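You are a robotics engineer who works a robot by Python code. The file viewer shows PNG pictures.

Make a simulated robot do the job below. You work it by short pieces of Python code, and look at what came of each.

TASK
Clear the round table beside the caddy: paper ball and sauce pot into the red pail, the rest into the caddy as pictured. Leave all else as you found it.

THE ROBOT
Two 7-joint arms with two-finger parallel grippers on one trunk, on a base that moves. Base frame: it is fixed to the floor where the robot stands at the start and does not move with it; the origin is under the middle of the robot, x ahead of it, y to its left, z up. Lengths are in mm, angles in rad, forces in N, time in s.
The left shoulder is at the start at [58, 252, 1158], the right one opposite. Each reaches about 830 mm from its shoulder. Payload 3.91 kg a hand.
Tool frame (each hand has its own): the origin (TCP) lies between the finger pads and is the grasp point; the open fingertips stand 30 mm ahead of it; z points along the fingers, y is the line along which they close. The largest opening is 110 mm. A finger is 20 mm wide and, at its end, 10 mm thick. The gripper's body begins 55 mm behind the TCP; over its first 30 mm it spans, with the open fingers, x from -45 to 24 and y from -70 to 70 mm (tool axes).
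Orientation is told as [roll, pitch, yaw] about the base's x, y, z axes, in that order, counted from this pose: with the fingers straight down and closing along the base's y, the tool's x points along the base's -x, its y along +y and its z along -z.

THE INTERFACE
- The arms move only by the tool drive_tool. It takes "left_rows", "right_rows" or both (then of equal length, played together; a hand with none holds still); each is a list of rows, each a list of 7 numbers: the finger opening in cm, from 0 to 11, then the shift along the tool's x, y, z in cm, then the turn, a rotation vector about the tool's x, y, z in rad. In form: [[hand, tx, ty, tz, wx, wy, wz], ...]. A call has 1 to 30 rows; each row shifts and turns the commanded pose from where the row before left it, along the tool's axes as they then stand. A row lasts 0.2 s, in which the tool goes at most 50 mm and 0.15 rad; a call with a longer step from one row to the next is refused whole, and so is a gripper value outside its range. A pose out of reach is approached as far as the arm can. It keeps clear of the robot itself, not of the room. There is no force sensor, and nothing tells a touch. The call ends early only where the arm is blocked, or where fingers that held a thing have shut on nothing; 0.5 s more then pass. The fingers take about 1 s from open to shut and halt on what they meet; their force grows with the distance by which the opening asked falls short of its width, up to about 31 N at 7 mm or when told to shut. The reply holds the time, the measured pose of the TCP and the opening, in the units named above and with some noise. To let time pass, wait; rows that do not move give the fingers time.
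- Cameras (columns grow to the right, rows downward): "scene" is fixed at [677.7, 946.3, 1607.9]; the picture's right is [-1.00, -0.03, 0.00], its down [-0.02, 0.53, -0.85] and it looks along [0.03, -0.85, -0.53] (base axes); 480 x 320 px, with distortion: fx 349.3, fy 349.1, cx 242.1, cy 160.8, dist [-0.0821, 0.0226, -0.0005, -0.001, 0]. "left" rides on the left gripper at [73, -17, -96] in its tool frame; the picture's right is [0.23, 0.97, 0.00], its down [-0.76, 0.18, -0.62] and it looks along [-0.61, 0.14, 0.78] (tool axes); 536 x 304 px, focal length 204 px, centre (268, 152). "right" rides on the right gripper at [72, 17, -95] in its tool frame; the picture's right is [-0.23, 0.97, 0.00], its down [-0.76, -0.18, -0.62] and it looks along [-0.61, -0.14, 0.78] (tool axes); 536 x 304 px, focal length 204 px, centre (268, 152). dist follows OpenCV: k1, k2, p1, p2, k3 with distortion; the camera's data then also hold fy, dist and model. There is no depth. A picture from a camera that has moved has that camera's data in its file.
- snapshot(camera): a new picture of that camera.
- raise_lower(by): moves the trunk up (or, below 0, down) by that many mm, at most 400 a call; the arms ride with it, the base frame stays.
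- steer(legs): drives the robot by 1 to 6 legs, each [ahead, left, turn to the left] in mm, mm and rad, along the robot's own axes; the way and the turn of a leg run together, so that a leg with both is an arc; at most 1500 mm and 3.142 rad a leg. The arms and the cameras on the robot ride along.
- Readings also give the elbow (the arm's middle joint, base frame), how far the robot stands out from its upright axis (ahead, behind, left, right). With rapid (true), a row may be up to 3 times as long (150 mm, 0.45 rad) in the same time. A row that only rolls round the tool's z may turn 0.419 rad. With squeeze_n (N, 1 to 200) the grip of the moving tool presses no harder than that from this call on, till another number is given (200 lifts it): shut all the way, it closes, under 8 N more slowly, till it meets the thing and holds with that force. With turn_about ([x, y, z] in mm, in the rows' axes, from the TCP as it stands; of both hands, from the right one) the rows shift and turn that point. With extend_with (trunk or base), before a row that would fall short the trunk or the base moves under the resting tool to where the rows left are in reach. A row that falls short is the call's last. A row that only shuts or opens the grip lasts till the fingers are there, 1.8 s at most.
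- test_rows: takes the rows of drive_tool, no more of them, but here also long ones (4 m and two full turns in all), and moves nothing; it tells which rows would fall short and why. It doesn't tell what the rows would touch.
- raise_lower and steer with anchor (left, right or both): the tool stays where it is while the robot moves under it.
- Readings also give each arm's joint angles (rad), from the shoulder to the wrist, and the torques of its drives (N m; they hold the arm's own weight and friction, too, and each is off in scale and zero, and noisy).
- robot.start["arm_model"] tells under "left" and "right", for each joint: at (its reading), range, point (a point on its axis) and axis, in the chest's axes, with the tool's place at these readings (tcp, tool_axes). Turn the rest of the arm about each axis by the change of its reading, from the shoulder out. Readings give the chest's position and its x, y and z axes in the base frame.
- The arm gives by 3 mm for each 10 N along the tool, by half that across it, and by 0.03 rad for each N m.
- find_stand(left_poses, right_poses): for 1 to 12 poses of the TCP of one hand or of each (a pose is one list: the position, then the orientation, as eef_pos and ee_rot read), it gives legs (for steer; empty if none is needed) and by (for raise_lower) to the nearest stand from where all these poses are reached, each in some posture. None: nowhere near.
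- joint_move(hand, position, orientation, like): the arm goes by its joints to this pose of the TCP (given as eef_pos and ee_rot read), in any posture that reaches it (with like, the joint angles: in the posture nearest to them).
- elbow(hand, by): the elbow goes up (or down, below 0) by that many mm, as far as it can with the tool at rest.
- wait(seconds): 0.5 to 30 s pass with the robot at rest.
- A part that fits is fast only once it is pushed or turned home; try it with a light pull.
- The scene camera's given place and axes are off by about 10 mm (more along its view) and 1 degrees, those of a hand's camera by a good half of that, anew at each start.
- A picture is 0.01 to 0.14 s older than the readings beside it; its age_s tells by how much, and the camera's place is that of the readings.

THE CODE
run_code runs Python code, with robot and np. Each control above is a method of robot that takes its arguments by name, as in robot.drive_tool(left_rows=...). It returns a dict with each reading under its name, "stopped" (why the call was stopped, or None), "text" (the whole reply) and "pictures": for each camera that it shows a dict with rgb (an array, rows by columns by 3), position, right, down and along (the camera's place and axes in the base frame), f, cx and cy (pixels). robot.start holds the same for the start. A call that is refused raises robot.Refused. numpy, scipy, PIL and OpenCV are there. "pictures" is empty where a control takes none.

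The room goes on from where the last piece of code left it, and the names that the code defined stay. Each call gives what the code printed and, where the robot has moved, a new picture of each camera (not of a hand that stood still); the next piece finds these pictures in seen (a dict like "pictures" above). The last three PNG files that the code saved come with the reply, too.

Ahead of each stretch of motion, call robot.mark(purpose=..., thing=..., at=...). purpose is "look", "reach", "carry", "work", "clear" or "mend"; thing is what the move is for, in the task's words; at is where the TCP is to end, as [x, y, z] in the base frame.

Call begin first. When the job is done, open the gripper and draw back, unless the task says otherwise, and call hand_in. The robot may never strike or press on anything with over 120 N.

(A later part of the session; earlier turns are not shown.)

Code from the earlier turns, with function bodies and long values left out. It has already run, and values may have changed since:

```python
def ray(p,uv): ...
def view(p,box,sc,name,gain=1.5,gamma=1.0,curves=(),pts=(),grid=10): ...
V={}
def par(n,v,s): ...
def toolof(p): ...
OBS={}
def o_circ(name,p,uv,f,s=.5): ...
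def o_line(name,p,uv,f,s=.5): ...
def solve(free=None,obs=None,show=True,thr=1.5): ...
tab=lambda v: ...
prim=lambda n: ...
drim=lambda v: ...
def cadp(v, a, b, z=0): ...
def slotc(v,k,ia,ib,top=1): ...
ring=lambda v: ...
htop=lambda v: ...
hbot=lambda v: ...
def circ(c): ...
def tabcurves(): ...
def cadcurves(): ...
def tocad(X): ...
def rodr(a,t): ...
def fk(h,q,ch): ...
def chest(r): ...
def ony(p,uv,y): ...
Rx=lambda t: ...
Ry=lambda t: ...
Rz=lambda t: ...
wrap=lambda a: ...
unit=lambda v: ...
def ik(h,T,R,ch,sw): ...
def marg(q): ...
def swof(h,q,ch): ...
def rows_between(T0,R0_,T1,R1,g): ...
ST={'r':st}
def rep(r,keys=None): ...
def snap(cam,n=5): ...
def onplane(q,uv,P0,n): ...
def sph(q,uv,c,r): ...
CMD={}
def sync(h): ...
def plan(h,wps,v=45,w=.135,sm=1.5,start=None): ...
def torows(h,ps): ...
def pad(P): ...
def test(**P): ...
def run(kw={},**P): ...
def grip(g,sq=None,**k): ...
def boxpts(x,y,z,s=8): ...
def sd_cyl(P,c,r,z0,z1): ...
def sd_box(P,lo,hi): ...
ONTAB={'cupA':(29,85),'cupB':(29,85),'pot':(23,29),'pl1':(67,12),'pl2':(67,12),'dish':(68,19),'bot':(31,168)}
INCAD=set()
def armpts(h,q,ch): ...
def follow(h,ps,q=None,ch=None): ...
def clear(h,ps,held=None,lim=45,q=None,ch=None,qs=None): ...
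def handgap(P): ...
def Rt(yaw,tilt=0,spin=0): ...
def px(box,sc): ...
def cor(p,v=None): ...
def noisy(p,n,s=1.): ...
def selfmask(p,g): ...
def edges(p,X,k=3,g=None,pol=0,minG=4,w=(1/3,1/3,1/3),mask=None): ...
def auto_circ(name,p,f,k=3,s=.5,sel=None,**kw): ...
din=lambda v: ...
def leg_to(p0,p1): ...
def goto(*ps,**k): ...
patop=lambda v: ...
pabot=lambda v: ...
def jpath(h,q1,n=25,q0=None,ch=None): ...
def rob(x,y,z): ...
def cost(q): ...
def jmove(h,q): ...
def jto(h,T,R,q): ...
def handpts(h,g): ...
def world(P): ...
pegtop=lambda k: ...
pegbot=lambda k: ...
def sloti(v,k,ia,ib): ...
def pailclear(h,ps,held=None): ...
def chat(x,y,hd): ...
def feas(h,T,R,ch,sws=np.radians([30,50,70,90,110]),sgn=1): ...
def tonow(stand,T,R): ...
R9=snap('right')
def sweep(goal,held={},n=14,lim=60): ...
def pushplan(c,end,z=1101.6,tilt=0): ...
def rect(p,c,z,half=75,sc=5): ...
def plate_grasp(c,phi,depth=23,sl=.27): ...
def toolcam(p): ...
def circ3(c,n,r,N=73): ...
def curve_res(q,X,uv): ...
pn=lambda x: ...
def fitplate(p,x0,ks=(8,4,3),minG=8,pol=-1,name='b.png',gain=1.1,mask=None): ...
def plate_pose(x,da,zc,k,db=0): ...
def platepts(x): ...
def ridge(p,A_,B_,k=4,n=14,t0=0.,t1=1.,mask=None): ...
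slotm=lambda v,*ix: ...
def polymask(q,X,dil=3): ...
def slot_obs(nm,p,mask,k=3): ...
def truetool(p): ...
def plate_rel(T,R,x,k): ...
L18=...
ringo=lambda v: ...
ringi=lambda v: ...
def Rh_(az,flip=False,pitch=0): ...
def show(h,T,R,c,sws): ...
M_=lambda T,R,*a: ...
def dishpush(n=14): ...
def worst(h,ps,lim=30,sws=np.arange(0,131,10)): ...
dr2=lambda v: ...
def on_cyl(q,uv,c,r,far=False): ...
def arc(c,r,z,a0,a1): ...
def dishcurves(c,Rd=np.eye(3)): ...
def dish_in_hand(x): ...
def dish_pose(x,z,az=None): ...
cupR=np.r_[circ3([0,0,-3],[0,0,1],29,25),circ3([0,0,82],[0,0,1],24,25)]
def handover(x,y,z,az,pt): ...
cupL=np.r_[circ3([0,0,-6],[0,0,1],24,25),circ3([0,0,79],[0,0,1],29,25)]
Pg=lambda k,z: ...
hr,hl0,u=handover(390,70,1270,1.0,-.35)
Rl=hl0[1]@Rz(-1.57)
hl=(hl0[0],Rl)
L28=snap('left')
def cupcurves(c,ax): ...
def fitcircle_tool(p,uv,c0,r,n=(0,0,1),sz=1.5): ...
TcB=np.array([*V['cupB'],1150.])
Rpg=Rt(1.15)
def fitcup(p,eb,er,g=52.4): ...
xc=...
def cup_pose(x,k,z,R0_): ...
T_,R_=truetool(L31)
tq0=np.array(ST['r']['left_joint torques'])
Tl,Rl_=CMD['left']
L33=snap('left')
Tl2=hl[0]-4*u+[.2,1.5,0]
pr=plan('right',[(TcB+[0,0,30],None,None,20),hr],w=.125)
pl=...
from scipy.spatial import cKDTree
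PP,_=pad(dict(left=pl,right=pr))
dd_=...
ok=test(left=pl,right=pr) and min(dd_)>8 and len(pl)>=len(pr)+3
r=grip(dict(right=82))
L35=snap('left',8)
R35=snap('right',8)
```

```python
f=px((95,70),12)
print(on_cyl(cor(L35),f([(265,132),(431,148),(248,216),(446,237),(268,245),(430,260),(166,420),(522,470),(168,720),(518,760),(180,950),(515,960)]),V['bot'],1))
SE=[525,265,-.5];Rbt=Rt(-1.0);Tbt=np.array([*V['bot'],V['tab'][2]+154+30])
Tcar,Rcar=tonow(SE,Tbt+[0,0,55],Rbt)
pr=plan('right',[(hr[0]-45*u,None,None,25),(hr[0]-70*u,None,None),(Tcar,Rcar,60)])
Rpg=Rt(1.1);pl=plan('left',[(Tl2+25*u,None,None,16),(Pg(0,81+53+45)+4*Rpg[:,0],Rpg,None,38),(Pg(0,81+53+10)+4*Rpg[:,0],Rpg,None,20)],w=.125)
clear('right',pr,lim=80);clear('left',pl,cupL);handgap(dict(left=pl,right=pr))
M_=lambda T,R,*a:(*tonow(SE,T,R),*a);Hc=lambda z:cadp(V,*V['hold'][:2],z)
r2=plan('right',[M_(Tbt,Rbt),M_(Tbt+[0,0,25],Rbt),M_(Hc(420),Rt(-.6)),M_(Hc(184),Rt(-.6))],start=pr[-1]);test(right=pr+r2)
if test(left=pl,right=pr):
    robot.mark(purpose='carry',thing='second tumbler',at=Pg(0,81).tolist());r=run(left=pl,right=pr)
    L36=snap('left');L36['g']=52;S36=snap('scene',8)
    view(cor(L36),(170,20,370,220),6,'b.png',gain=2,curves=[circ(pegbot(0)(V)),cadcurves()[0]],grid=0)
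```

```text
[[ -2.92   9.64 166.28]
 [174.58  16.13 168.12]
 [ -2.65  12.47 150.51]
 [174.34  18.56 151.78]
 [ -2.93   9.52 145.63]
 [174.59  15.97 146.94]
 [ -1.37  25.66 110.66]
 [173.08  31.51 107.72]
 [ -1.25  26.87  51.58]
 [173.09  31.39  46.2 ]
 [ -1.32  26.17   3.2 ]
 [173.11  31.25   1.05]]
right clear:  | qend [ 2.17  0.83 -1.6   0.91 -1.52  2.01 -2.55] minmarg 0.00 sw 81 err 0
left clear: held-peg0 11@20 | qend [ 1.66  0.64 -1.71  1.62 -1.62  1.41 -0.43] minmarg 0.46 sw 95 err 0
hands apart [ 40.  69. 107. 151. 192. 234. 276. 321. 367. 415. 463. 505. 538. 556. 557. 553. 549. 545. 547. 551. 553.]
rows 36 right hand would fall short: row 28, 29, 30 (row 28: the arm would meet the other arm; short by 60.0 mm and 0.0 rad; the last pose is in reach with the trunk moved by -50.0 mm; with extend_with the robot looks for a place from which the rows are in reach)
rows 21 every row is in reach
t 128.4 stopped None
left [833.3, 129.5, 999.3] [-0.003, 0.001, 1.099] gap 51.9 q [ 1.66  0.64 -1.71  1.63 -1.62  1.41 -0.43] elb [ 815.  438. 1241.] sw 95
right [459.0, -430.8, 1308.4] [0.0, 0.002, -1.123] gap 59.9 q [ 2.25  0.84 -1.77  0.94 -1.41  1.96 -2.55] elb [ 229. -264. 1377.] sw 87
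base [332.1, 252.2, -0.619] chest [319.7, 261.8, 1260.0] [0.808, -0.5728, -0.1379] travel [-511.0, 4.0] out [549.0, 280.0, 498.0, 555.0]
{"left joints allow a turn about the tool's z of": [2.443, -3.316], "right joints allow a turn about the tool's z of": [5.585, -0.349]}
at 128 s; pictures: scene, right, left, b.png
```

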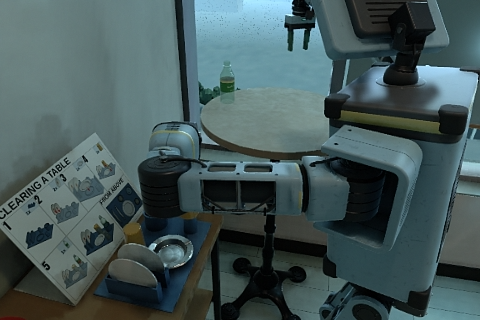

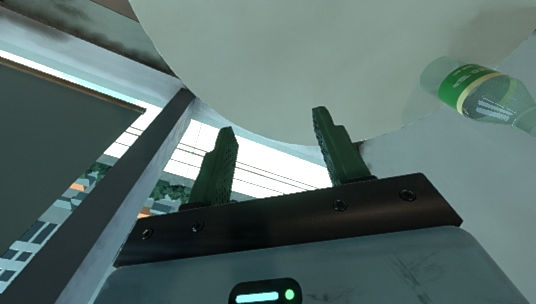

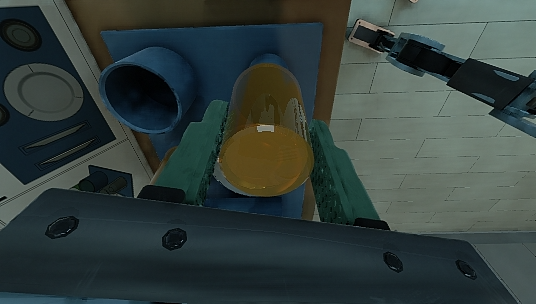

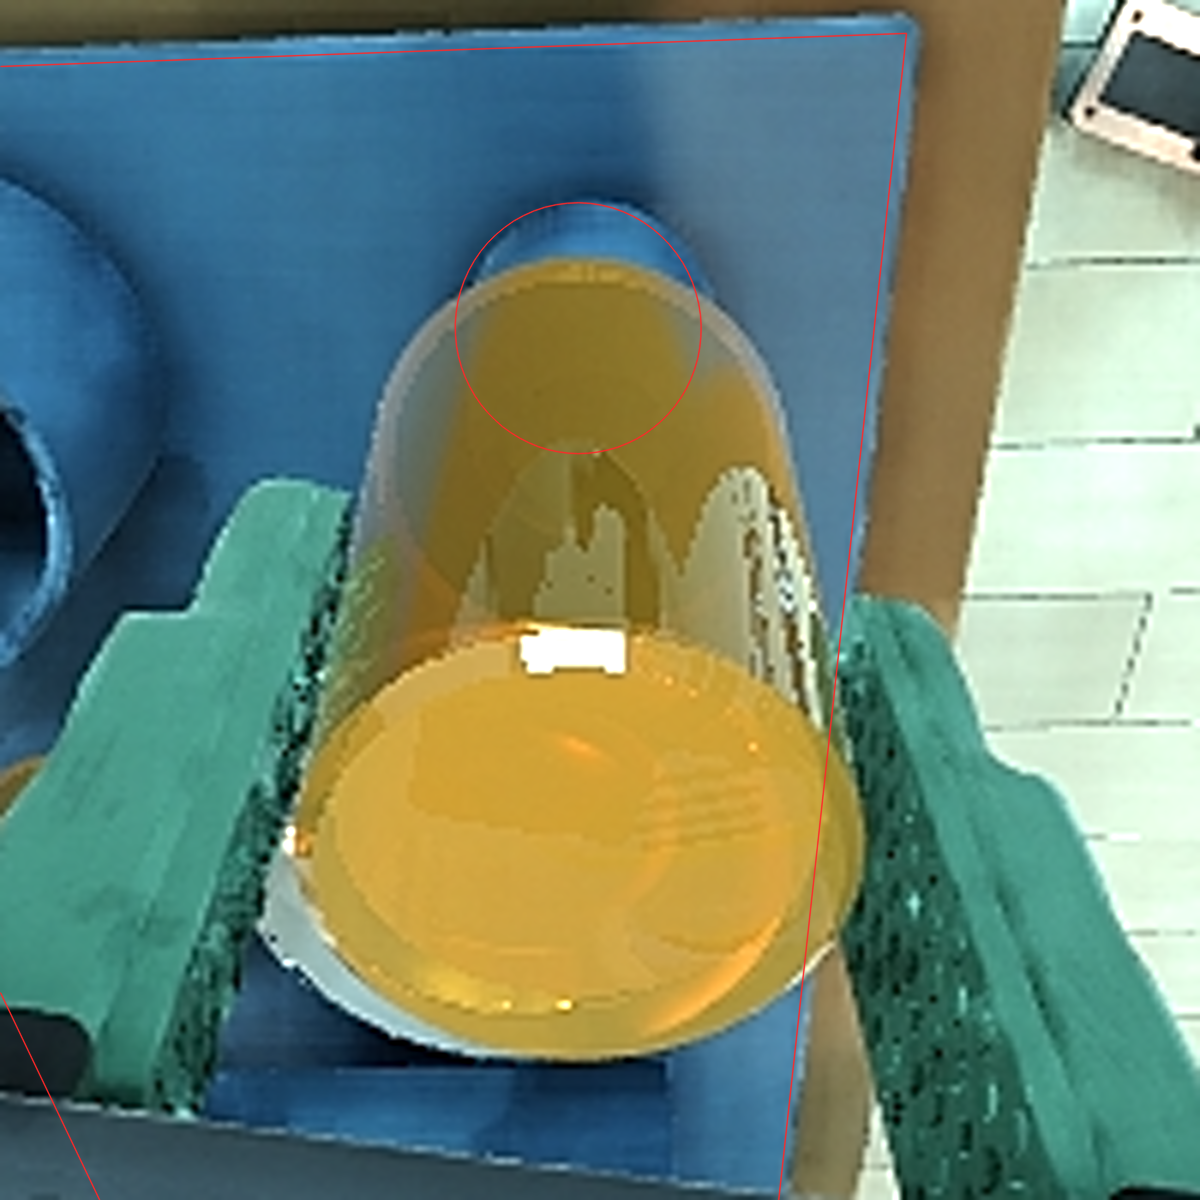

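```python
f=px((170,20),6)
xc=fitcup(L36,f([(300,790),(350,705),(440,645),(570,622),(700,645),(800,710),(862,830),(835,940),(740,1025),(590,1062),(450,1037),(350,965)]),f([(385,395),(420,330),(490,278),(580,257),(660,272),(730,320),(775,395)]))
noisy(L36,'L36');o_circ('L36_peg',L36,f([(478,268),(520,218),(585,199),(650,216),(697,268)]),pegbot(0))
o_line('L36_front',L36,f([(918,40),(893,300),(866,550)]),lambda v:(cadp(v,0,0),cadp(v,300,0)),.7)
par('hin',[32],2);hin=lambda v:[*cadp(v,*v['hold'][:3]),v['hin'][0]]
for nm,p in(('L36',L36),('L18',L18),('R9',R9)): print(len(auto_circ(nm+'_hi',p,hin,3,pol=1,minG=4)),len(auto_circ(nm+'_ho',p,htop,3,pol=-1,minG=4,w=(-.3,0,1))))
R36=snap('right',8);R36['g']=60;noisy(R36,'R36');noisy(L35,'L35');f5=px((95,70),12)
def o_side(name,p,uv,f,s=.5):
    uv=np.array(uv,float)
    def g(v,C):
        q=C(p);c,r_=f(v);d=ray(q,uv);w=c-q['position'][:2];dh=np.linalg.norm(d[:,:2],axis=1)
        return (np.abs(d[:,0]*w[1]-d[:,1]*w[0])/dh-r_)/(np.linalg.norm(w)/dh)*q['f']/s
    OBS[name]=g
o_side('botL35',L35,f5([(165,500),(523,520),(168,720),(518,760)]),lambda v:(v['bot'],v['botd'][0]),.4)
auto_circ('tabL35',L35,tab,3,s=.8,sel=slice(44,72));auto_circ('tabR36',R36,tab,3,s=.8)
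solve(show=['n_L36','n_L35','n_R36','peg','hold','hin','bot','botd','cad'])
T_,R_=truetool(L36);print(T_-CMD['left'][0],ST['r']['left_eef_pos']-CMD['left'][0],cup_pose(xc,0,65,Rpg)[0]-T_)
def botcurves(c,ax=(0,0,1)): return [circ3(np.array(c)+z*unit(ax),ax,r_) for z,r_ in((1,28),(48.6,29),(92,29),(151.5,15.5),(167,13))]
view(cor(L36),(80,10,340,150),5,'b.png',gain=2,curves=[circ(pegbot(0)(V)),cadcurves()[0],circ(hin(V)),circ(htop(V))],grid=0)
view(cor(R36),(400,40,536,150),8,'c.png',gain=1.5,curves=botcurves([*V['bot'],V['tab'][2]]),grid=0)
```

```text
cup in hand [-1.906, -0.87, -8.448, -0.021, 0.007, 23.952] rms 0.35
65 44
26 28
28 23
bot [735.9, -399.1] +- [0.7, 1.4]
cad [770.614, 101.971, 854.414, -0.221] +- [0.7, 1.234, 0.834, 0.002]
hold [47.1, 169.9, 54.0, 35.5] +- [1.2, 0.5, 0.6, 0.2]
peg [45.7, 54.6, 167.7, 179.5, 53.6, 22.4] +- [1.2, 0.5, 1.2, 0.6, 0.5, 0.3]
botd [29.2, 167.0, 14.2] +- [0.5, 1.7, 2.8]
n_L36 [-1.3, 0.2, 0.5, -0.0, -0.0, 0.0] +- [0.6, 0.7, 0.7, 0.0, 0.0, 0.0]
hin [31.8] +- [0.2]
n_R36 [0.7, -0.4, 0.0, 0.0, 0.0, 0.0] +- [0.9, 0.8, 0.9, 0.0, 0.0, 0.0]
n_L35 [-0.5, -0.2, -0.4, 0.0, -0.0, 0.0] +- [1.0, 0.9, 1.0, 0.0, 0.0, 0.0]
{'dishL': 1.5, 'ceL': 2.0, 'dinR3': 1.8, 'dinR2': 2.1, 'holdR5b': 2.0}
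[ 0.18 -0.62 -1.53] [ 0.93 -1.48  1.12] [-0.27  2.71 -0.94]
at 128 s; pictures: b.png, c.png
```

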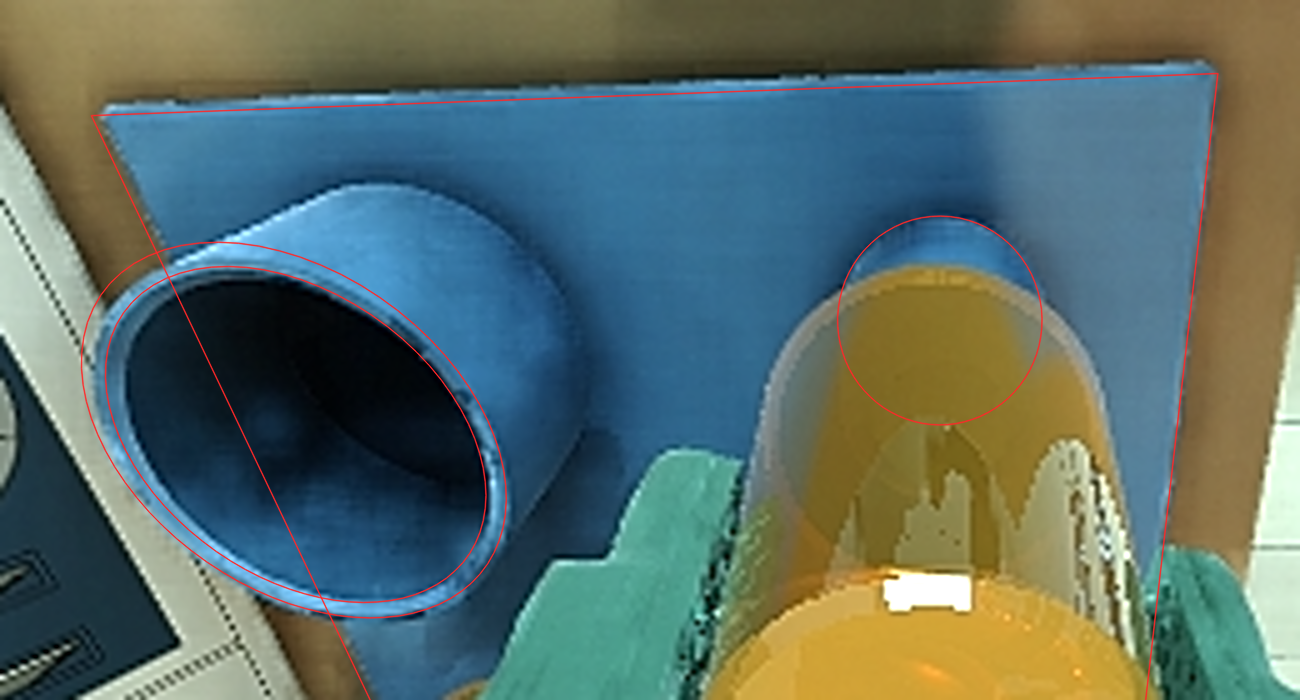

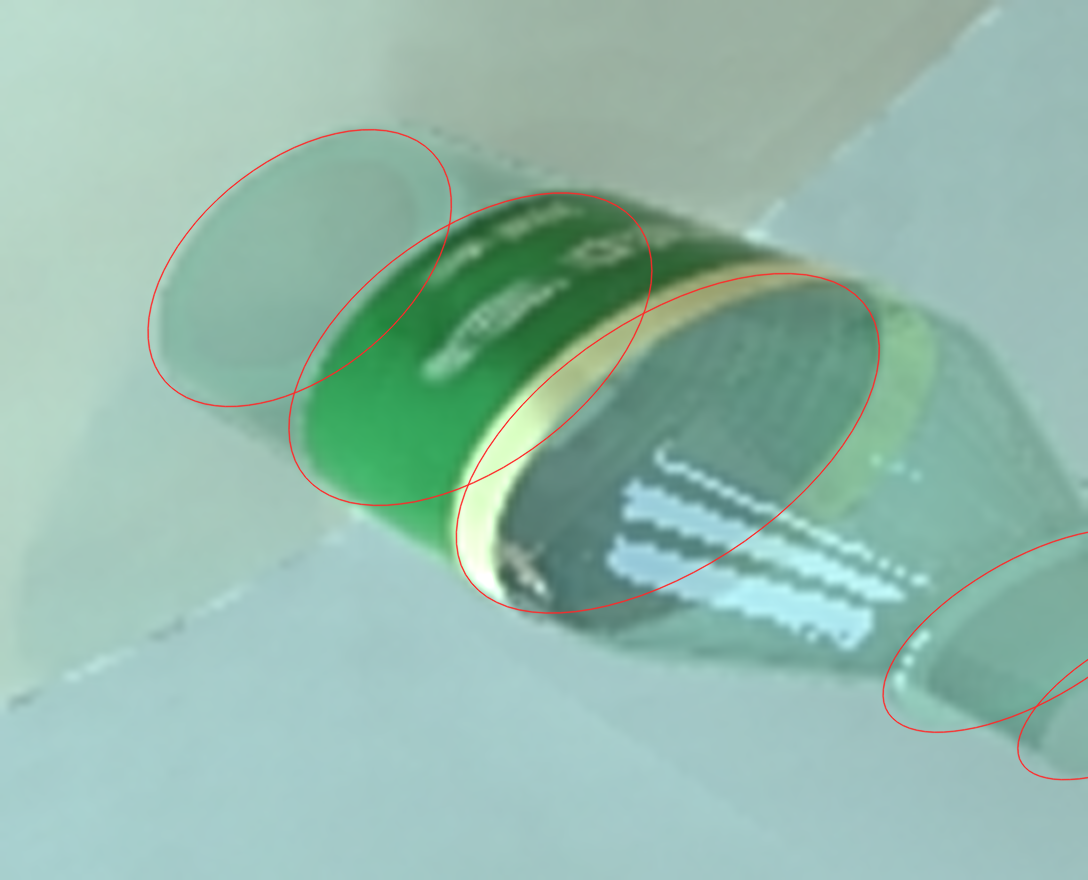

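```python
CMD['left']=(np.r_[T_[:2],(T_[2]+ST['r']['left_eef_pos'][2])/2],CMD['left'][1]);tq0=np.array(ST['r']['left_joint torques'])
pl=plan('left',[(*cup_pose(xc,0,48,Rpg),None,14),(*cup_pose(xc,0,15,Rpg),None,18),(*cup_pose(xc,0,.5,Rpg),None,9)]);clear('left',pl)
assert np.linalg.norm(pl[-1][0]-T_)<70
if test(left=pl):
    r=run(left=pl);print(r['left_eef_pos']-CMD['left'][0],np.array(r['left_joint torques'])-tq0)
    L37=snap('left');L37['g']=52;view(cor(L37),(40,20,370,220),4,'b.png',gain=2,curves=cupcurves(Pg(0,0),[0,0,1])+[circ(hin(V)),cadcurves()[0]],grid=0)
```

```text
left clear: fing-peg0 -7@6 | qend [ 1.55  0.63 -1.75  1.58 -1.7   1.28 -0.44] minmarg 0.61 sw 97 err 0
rows 7 every row is in reach
t 130.1 stopped None
left [831.7, 132.0, 934.5] [-0.007, 0.023, 1.101] gap 51.9 q [ 1.55  0.63 -1.74  1.58 -1.7   1.29 -0.45] elb [ 813.  434. 1206.] sw 96
right [458.7, -430.9, 1308.1] [0.0, 0.002, -1.123] gap 59.9 q [ 2.25  0.84 -1.77  0.94 -1.41  1.96 -2.55] elb [ 229. -264. 1377.] sw 87
base [332.1, 252.2, -0.619] chest [319.4, 261.8, 1260.0] [0.808, -0.5729, -0.1373] travel [-511.0, 4.0] out [549.0, 280.0, 495.0, 556.0]
{"left joints allow a turn about the tool's z of": [2.443, -3.491]}
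[-0.58 -1.07  3.3 ] [-1.29  0.38 -1.39  1.14 -0.04  0.14  0.12]
at 130 s; pictures: scene, left, b.png
```

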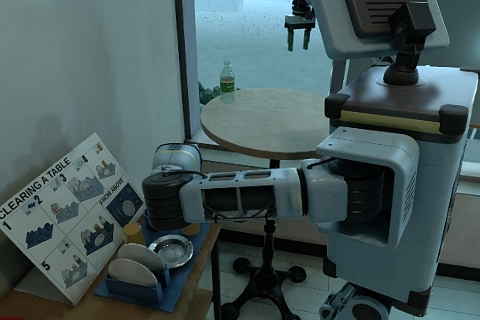

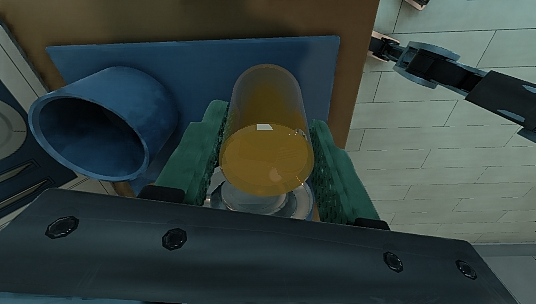

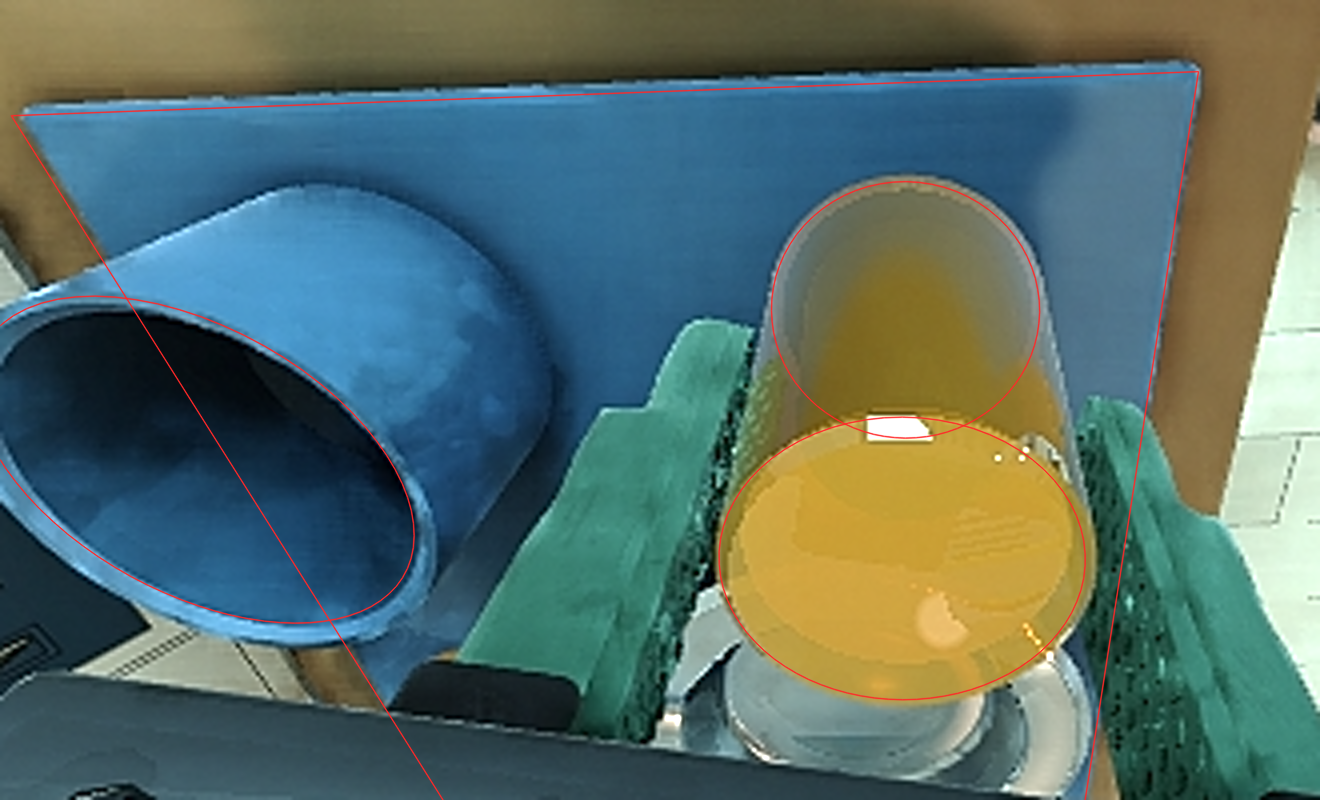

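```python
Tl,Rl_=CMD['left'];Tpk=rob(370,330,1095)
robot.mark(purpose='clear',thing='second tumbler',at=Tpk.tolist())
op=[(Tl,Rl_,74)];pl=plan('left',[(Tl+[0,0,48],None,None,22),(Tl+[0,0,85],None,None,35),(Tpk,Rt(.6))],start=op[0]);INCAD.add('cup0')
clear('left',pl);assert test(left=op+pl)
r=run(left=op+pl);assert not r['bad']
Tbt=np.array([*V['bot'],V['tab'][2]+154+30])
r2=plan('right',[M_(Tbt,Rbt),M_(Tbt+[0,0,25],Rbt),M_(Hc(420),Rt(-.6)),M_(Hc(184),Rt(-.6))]);ok=test(right=r2)
m=sweep(SE)
if ok and m>0:
    robot.mark(purpose='reach',thing='bottle',at=Tbt.tolist());zl,zr=CMD['left'][0][2],CMD['right'][0][2]
    r=goto(SE)
    for h,z in(('left',zl),('right',zr)):
        T=(CMD[h][0]+ST['r'][h+'_eef_pos'])/2;T[2]=(T[2]+2*z)/3;CMD[h]=(T,CMD[h][1])
    R38=snap('right',8);R38['g']=60;view(cor(R38),(190,20,350,160),7,'c.png',gain=1.4,curves=botcurves([*V['bot'],V['tab'][2]]),grid=0);view(cor(R38),(190,20,350,160),7,'b.png',gain=1.4,grid=0)
```

```text
left clear: fing-peg0 7@0, fing-hold 33@0, body-peg0 38@0 | qend [ 1.84  1.19 -1.64  2.08 -1.5   1.6  -1.03] minmarg 0.41 sw 91 err 0
rows 10 every row is in reach
t 133.0 stopped None
left [824.2, 304.4, 1096.0] [-0.003, -0.001, 0.599] gap 73.9 q [ 1.85  1.19 -1.65  2.09 -1.5   1.59 -1.02] elb [ 775.  609. 1278.] sw 91
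right [459.1, -431.0, 1308.0] [0.0, 0.002, -1.123] gap 59.9 q [ 2.25  0.84 -1.77  0.93 -1.41  1.96 -2.55] elb [ 228. -263. 1379.] sw 88
base [332.1, 252.2, -0.619] chest [320.4, 262.1, 1261.3] [0.8084, -0.5731, -0.1344] travel [-511.0, 4.0] out [549.0, 280.0, 618.0, 555.0]
{"left joints allow a turn about the tool's z of": [1.92, -4.014]}
rows 21 every row is in reach
sweep: torso-table -0@0.77, right-bot 41@0.77, torso-trolley 48@1.00
at 133 s; pictures: scene, left
```

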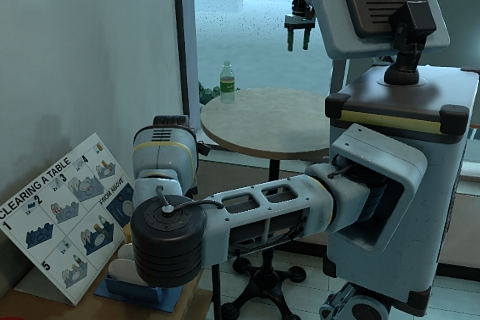

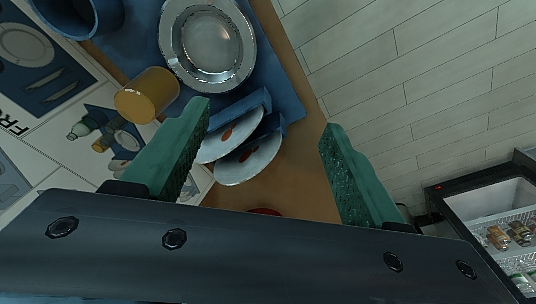

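```python
S38=snap('scene',6);L38=snap('left');L38['g']=74;c0,Rc0=chest(ST['r'])
def boxc(x,y,z): 
    c=[[(x[0],y[0],k),(x[1],y[0],k),(x[1],y[1],k),(x[0],y[1],k),(x[0],y[0],k)] for k in z]+[[(i,j,z[0]),(i,j,z[1])] for i in x for j in y];return [np.array(a)@Rc0.T+c0 for a in c]
view(cor(S38),(280,40,480,320),4,'a.png',gain=2,curves=boxc((-100,120),(-120,120),(-330,90)),grid=0)
view(cor(L38),(0,0,330,200),4,'b.png',gain=1.8,curves=cupcurves(Pg(1,0),[0,0,1])+[circ(hin(V))]+dishcurves(cadp(V,*V['ring'][:2]))[:2],grid=0)
```

```text
at 133 s; pictures: a.png, b.png
```

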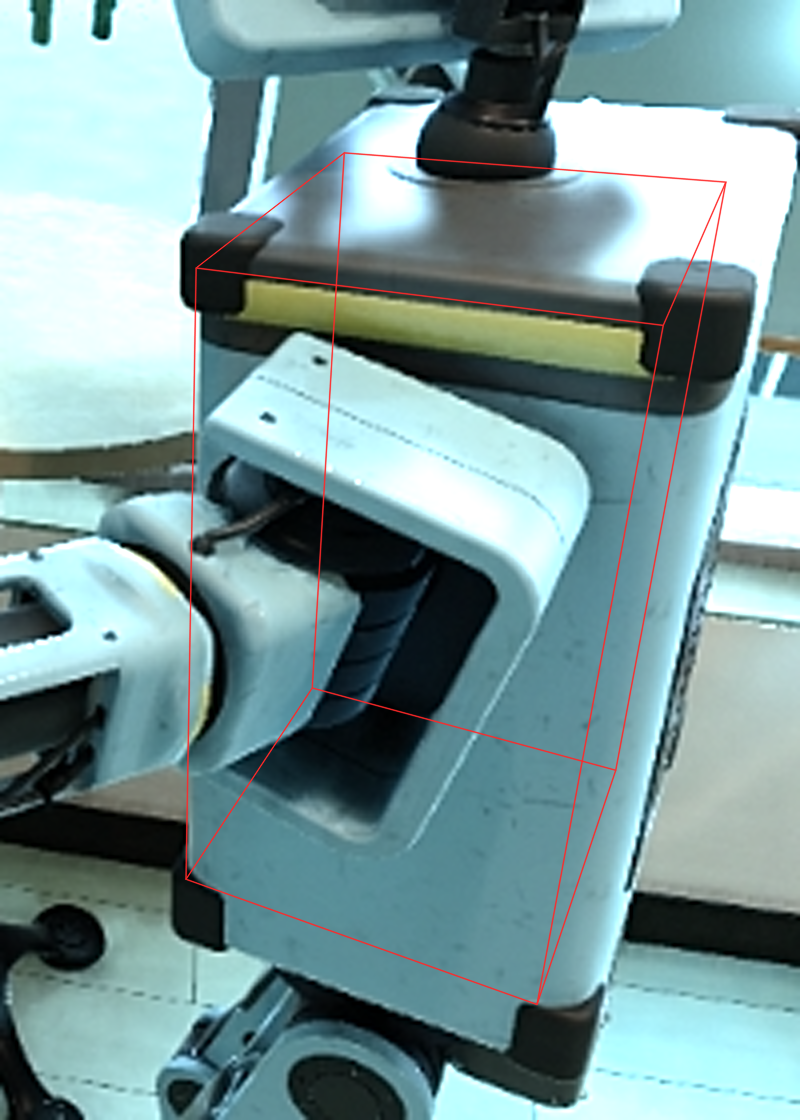

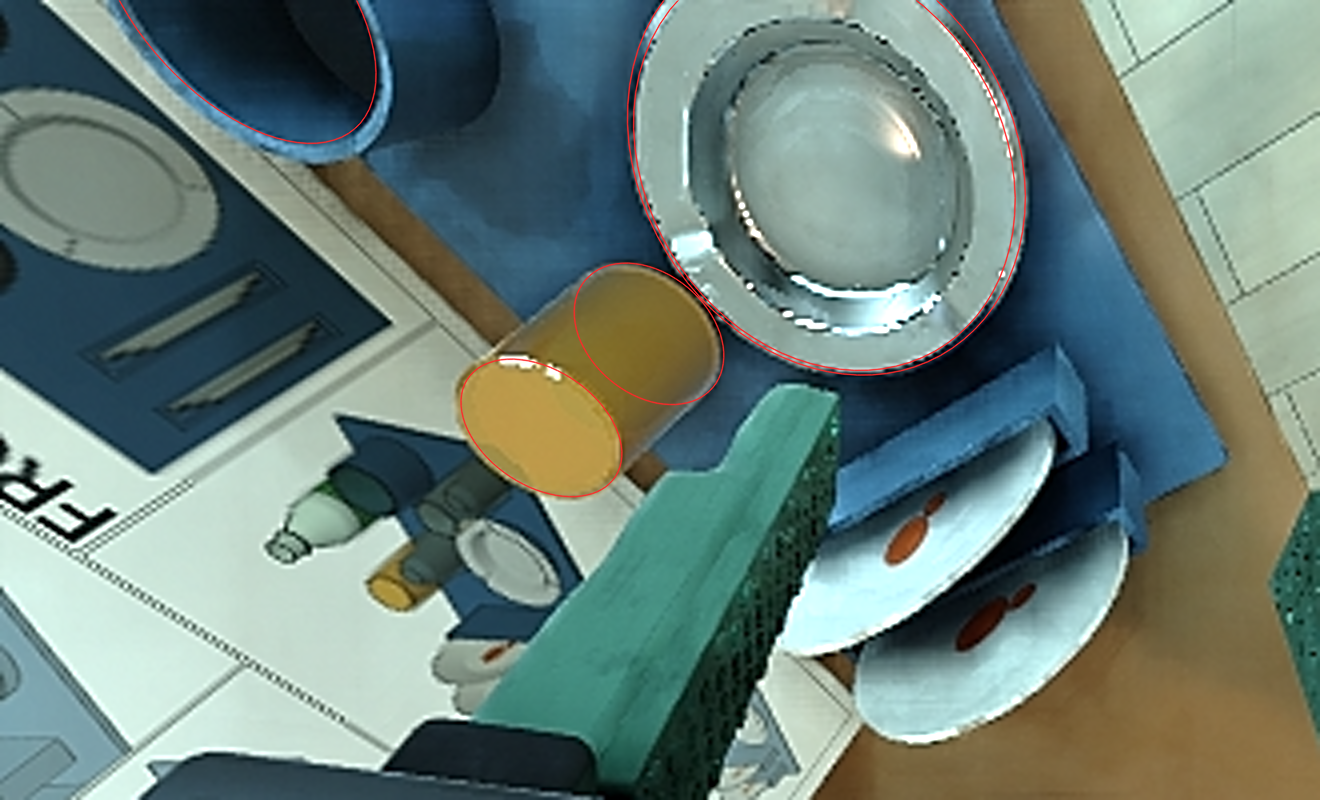

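```python
BODY=np.r_[boxpts((-220,125),(-160,160),(820,1200),30),boxpts((-280,150),(-200,200),(0,820),40)]
SE=[525,272,-.5];m=sweep(SE,lim=100)
if m>25:
    robot.mark(purpose='reach',thing='bottle',at=Tbt.tolist());zl,zr=CMD['left'][0][2],CMD['right'][0][2]
    r=goto(SE)
    for h,z in(('left',zl),('right',zr)):
        T=(CMD[h][0]+ST['r'][h+'_eef_pos'])/2;T[2]=(T[2]+2*z)/3;CMD[h]=(T,CMD[h][1])
    R38=snap('right',8);R38['g']=60;view(cor(R38),(190,0,350,150),7,'c.png',gain=1.4,curves=botcurves([*V['bot'],V['tab'][2]]),grid=0);view(cor(R38),(190,0,350,150),7,'b.png',gain=1.4,grid=0)
```

```text
sweep: torso-table 51@0.69, left-plate0 77@0.46, left-plate1 77@0.85, right-bot 41@0.77, torso-trolley 50@1.00
[[153.07 119.24   0.12]]
t 135.1 stopped None
left [1005.5, 385.5, 1094.3] [0.0, 0.001, 0.724] gap 73.9 q [ 1.85  1.19 -1.65  2.09 -1.5   1.59 -1.02] elb [ 921.  684. 1275.] sw 91
right [731.6, -389.7, 1307.5] [0.0, 0.001, -1.003] gap 59.9 q [ 2.25  0.84 -1.77  0.93 -1.41  1.96 -2.55] elb [ 479. -252. 1379.] sw 88
base [521.5, 277.7, -0.5] chest [508.8, 282.5, 1260.8] [0.8709, -0.4726, -0.1351] travel [-511.0, 3.0] out [550.0, 280.0, 618.0, 554.0]
at 135 s; pictures: scene, right, left, c.png, b.png
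```

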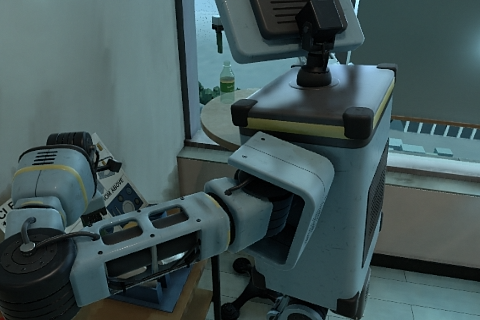

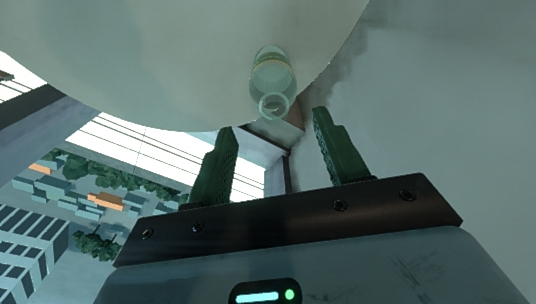

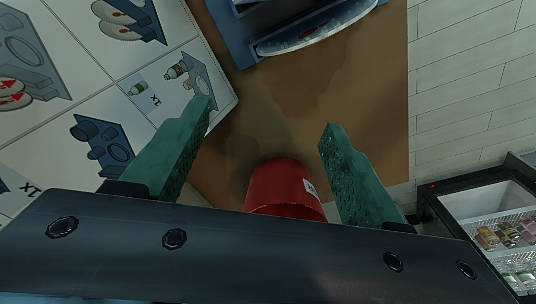

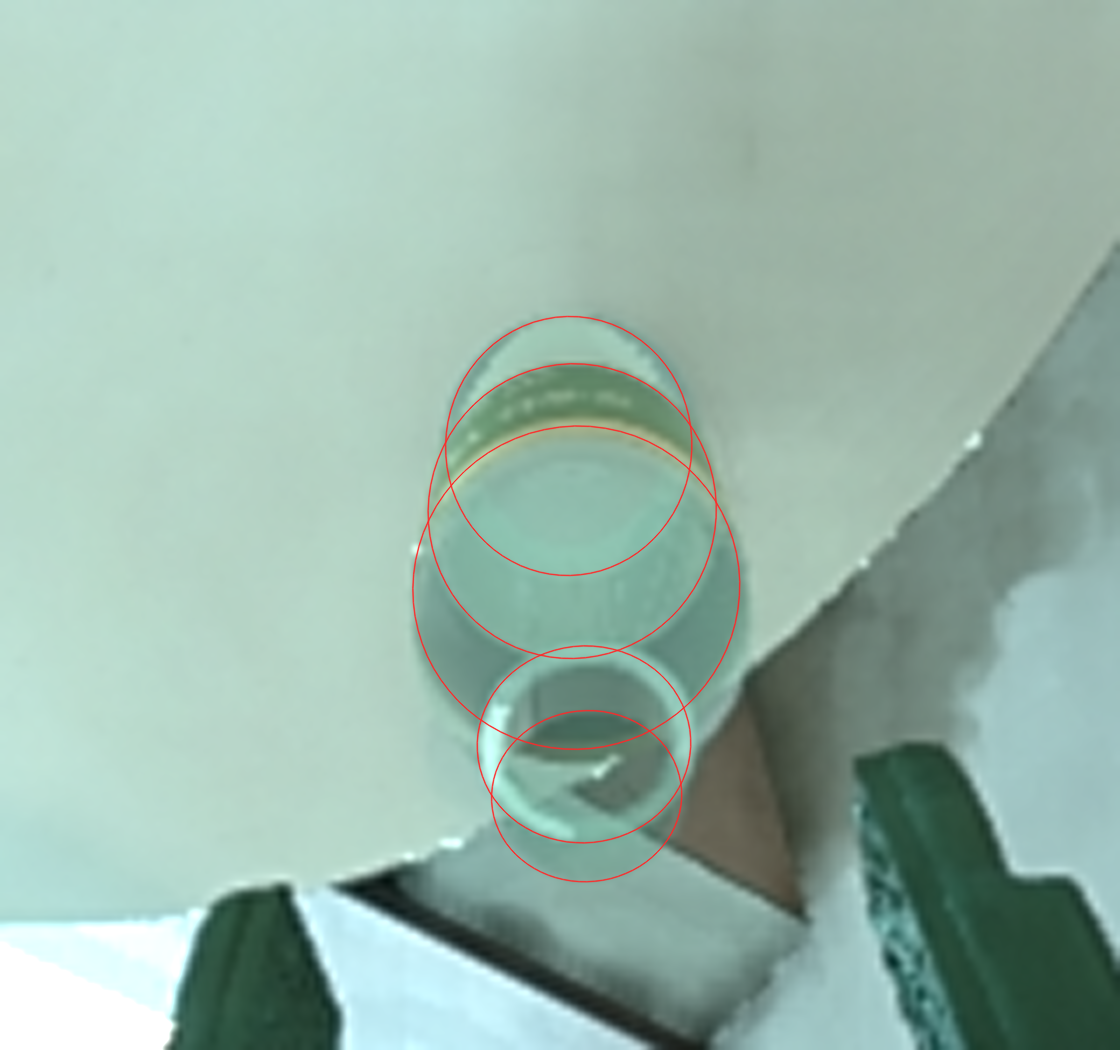

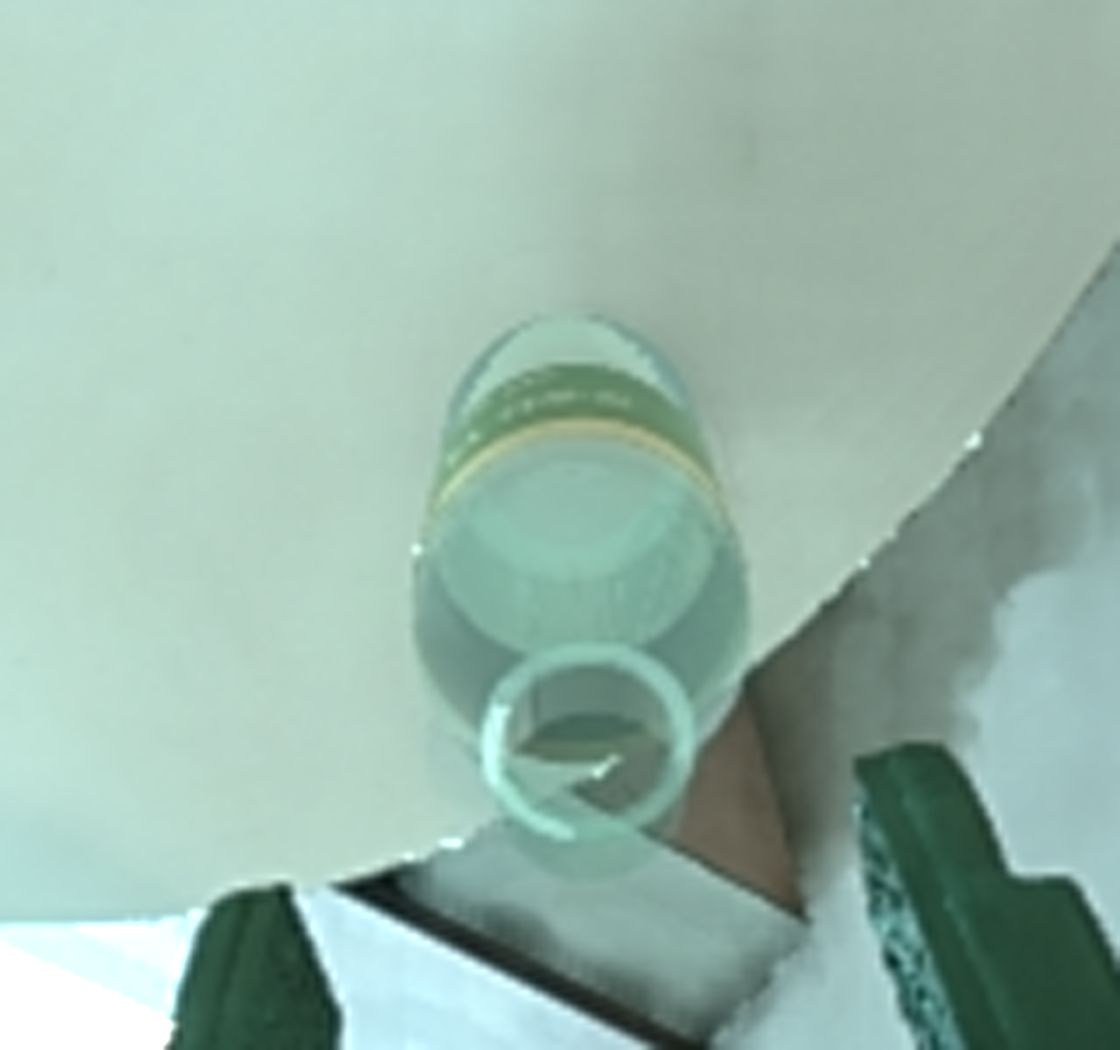

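```python
print(toolof(R38)[0]-CMD['right'][0])
Tbt=np.array([*V['bot'],V['tab'][2]+154.3+30])+.4*Rbt[:,1];Tbt[:2]-=.6*(toolof(R38)[0]-CMD['right'][0])[:2]
pr=plan('right',[(Tbt+[0,0,22],Rbt,48,22),(Tbt,Rbt,None,14)]);clear('right',pr)
if test(right=pr):
    r=run(right=pr+[(Tbt,Rbt,0)],kw=dict(squeeze_n=25))
    R39=snap('right',8);R39['g']=25;view(cor(toolcam(R39)),(190,0,350,170),6,'c.png',gain=1.4,curves=botcurves([0,0,184.3],[0,0,-1]),grid=0)
    S39=snap('scene',8);view(cor(S39),(195,25,265,110),10,'a.png',gain=1.3,grid=0)
```

```text
[-0.15 -0.44 -1.4 ]
right clear: fing-bot -8@3 | qend [ 2.14  0.9  -1.73  1.02 -1.44  1.87 -2.52] minmarg 0.06 sw 88 err 0
rows 5 every row is in reach
t 137.6 stopped None
left [1004.7, 386.7, 1095.4] [-0.002, 0.0, 0.724] gap 73.9 q [ 1.85  1.19 -1.65  2.09 -1.5   1.59 -1.02] elb [ 921.  684. 1275.] sw 91
right [734.9, -396.4, 1253.9] [-0.002, 0.001, -0.996] gap 22.5 q [ 2.16  0.9  -1.77  1.02 -1.42  1.85 -2.53] elb [ 473. -260. 1356.] sw 89
base [521.7, 277.7, -0.5] chest [508.9, 283.0, 1260.7] [0.871, -0.4726, -0.1341] travel [-511.0, 3.0] out [557.0, 280.0, 618.0, 565.0]
{"right joints allow a turn about the tool's z of": [5.585, -0.349]}
at 138 s; pictures: scene, right, c.png, a.png
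```

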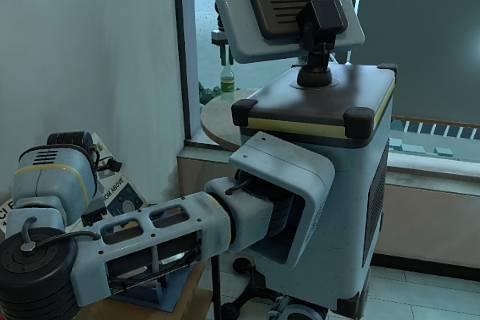

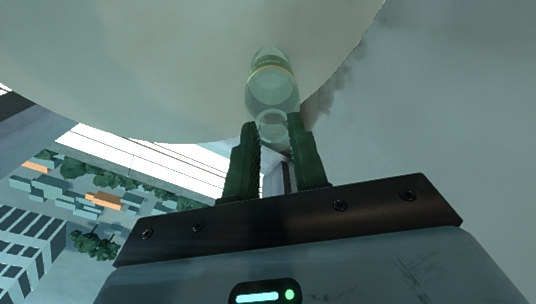

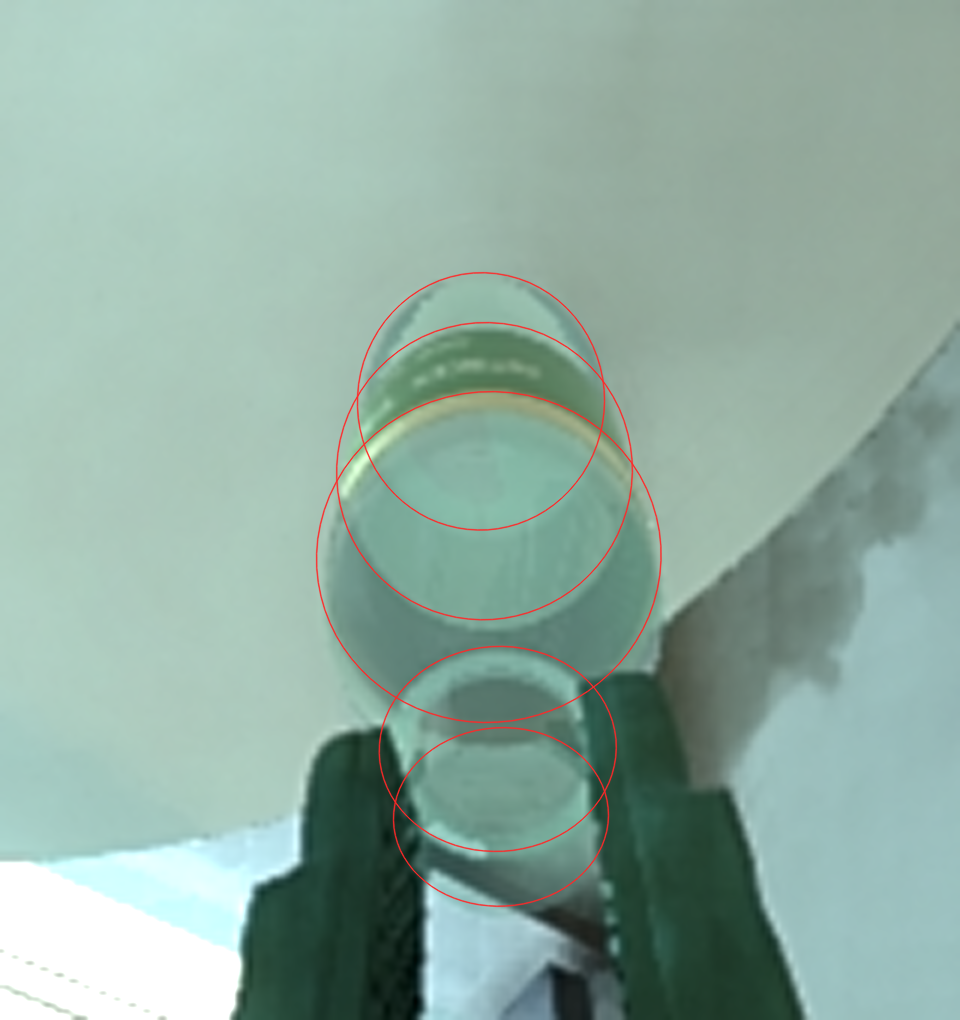

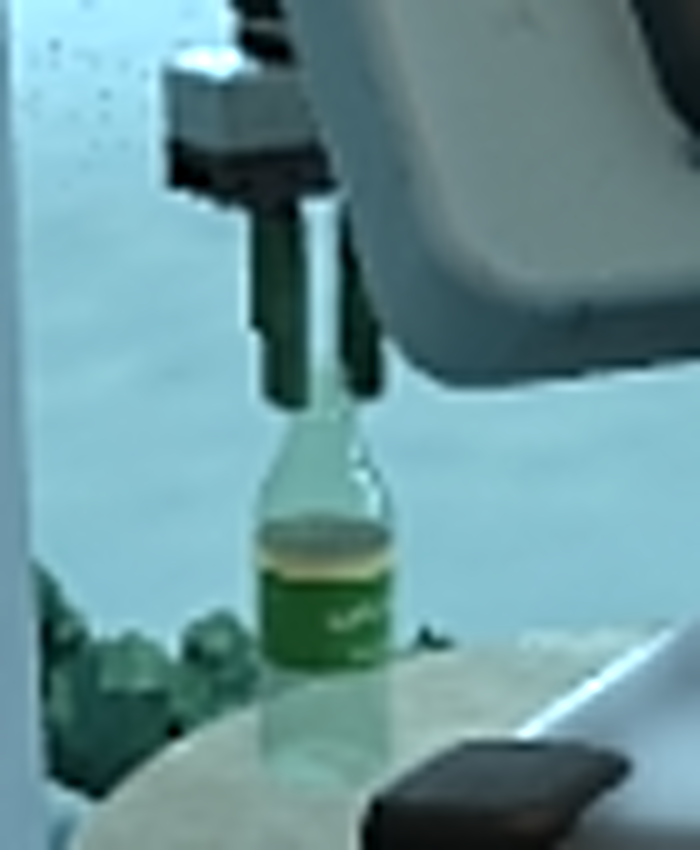

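```python
ONTAB.pop('bot');botp=np.concatenate(botcurves([0,0,184.3],[0,0,-1]))
Rho=Rt(-.9)
pr=plan('right',[(Tbt+[0,0,22],None,None,12),([885,-95,Tbt[2]+28],Rho,None,34),(Hc(184.5+54+55),Rho,None,34),(Hc(184.5+54+10),Rho,None,18)],sm=2)
full=pr+plan('right',[(Hc(185),)],v=15,start=pr[-1]);clear('right',full,botp,lim=80);handgap(dict(right=full,left=[(*CMD['left'],74)]))
robot.mark(purpose='carry',thing='bottle',at=Hc(185).tolist())
if test(right=full):
    r=run(right=pr);R40=snap('right',8);R40['g']=23
    T_,R_=toolof(R40);view(cor(R40),(200,0,340,130),8,'c.png',gain=2,grid=0);view(cor(R40),(200,0,340,130),8,'b.png',gain=2,curves=botcurves(T_+R_@[0,0,184.3],-R_[:,2])[:3]+[circ(hin(V)),circ(htop(V))],grid=0)
```

```text
right clear: held-table 4@0, held-peg0 57@29, held-hold -8@25, held-peg1 63@26, held-poster 45@29, held-trolley 5@29, held-ring 54@29 | qend [ 1.82  0.   -1.82  1.31 -1.4   1.36 -1.46] minmarg 0.12 sw 105 err 0
hands apart [647. 649. 641. 616. 585. 554. 524. 493. 463. 433. 404. 376. 346. 314. 280. 247. 213. 180. 146. 115.  95.  87.  84.  83.  83.  84.  86.  91.  98. 100.]
rows 30 every row is in reach
t 142.7 stopped None
left [1004.7, 386.7, 1095.1] [-0.002, 0.0, 0.724] gap 73.9 q [ 1.85  1.19 -1.65  2.09 -1.5   1.59 -1.02] elb [ 921.  684. 1275.] sw 91
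right [944.8, 111.7, 1104.9] [0.0, 0.002, -0.899] gap 21.9 q [ 1.93  0.01 -1.76  1.31 -1.3   1.45 -1.48] elb [ 708.  -81. 1323.] sw 106
base [521.7, 277.7, -0.5] chest [509.2, 282.9, 1260.5] [0.8709, -0.4725, -0.1354] travel [-511.0, 3.0] out [498.0, 280.0, 618.0, 311.0]
{"right joints allow a turn about the tool's z of": [4.712, -1.571]}
at 143 s; pictures: scene, right, c.png, b.png
```

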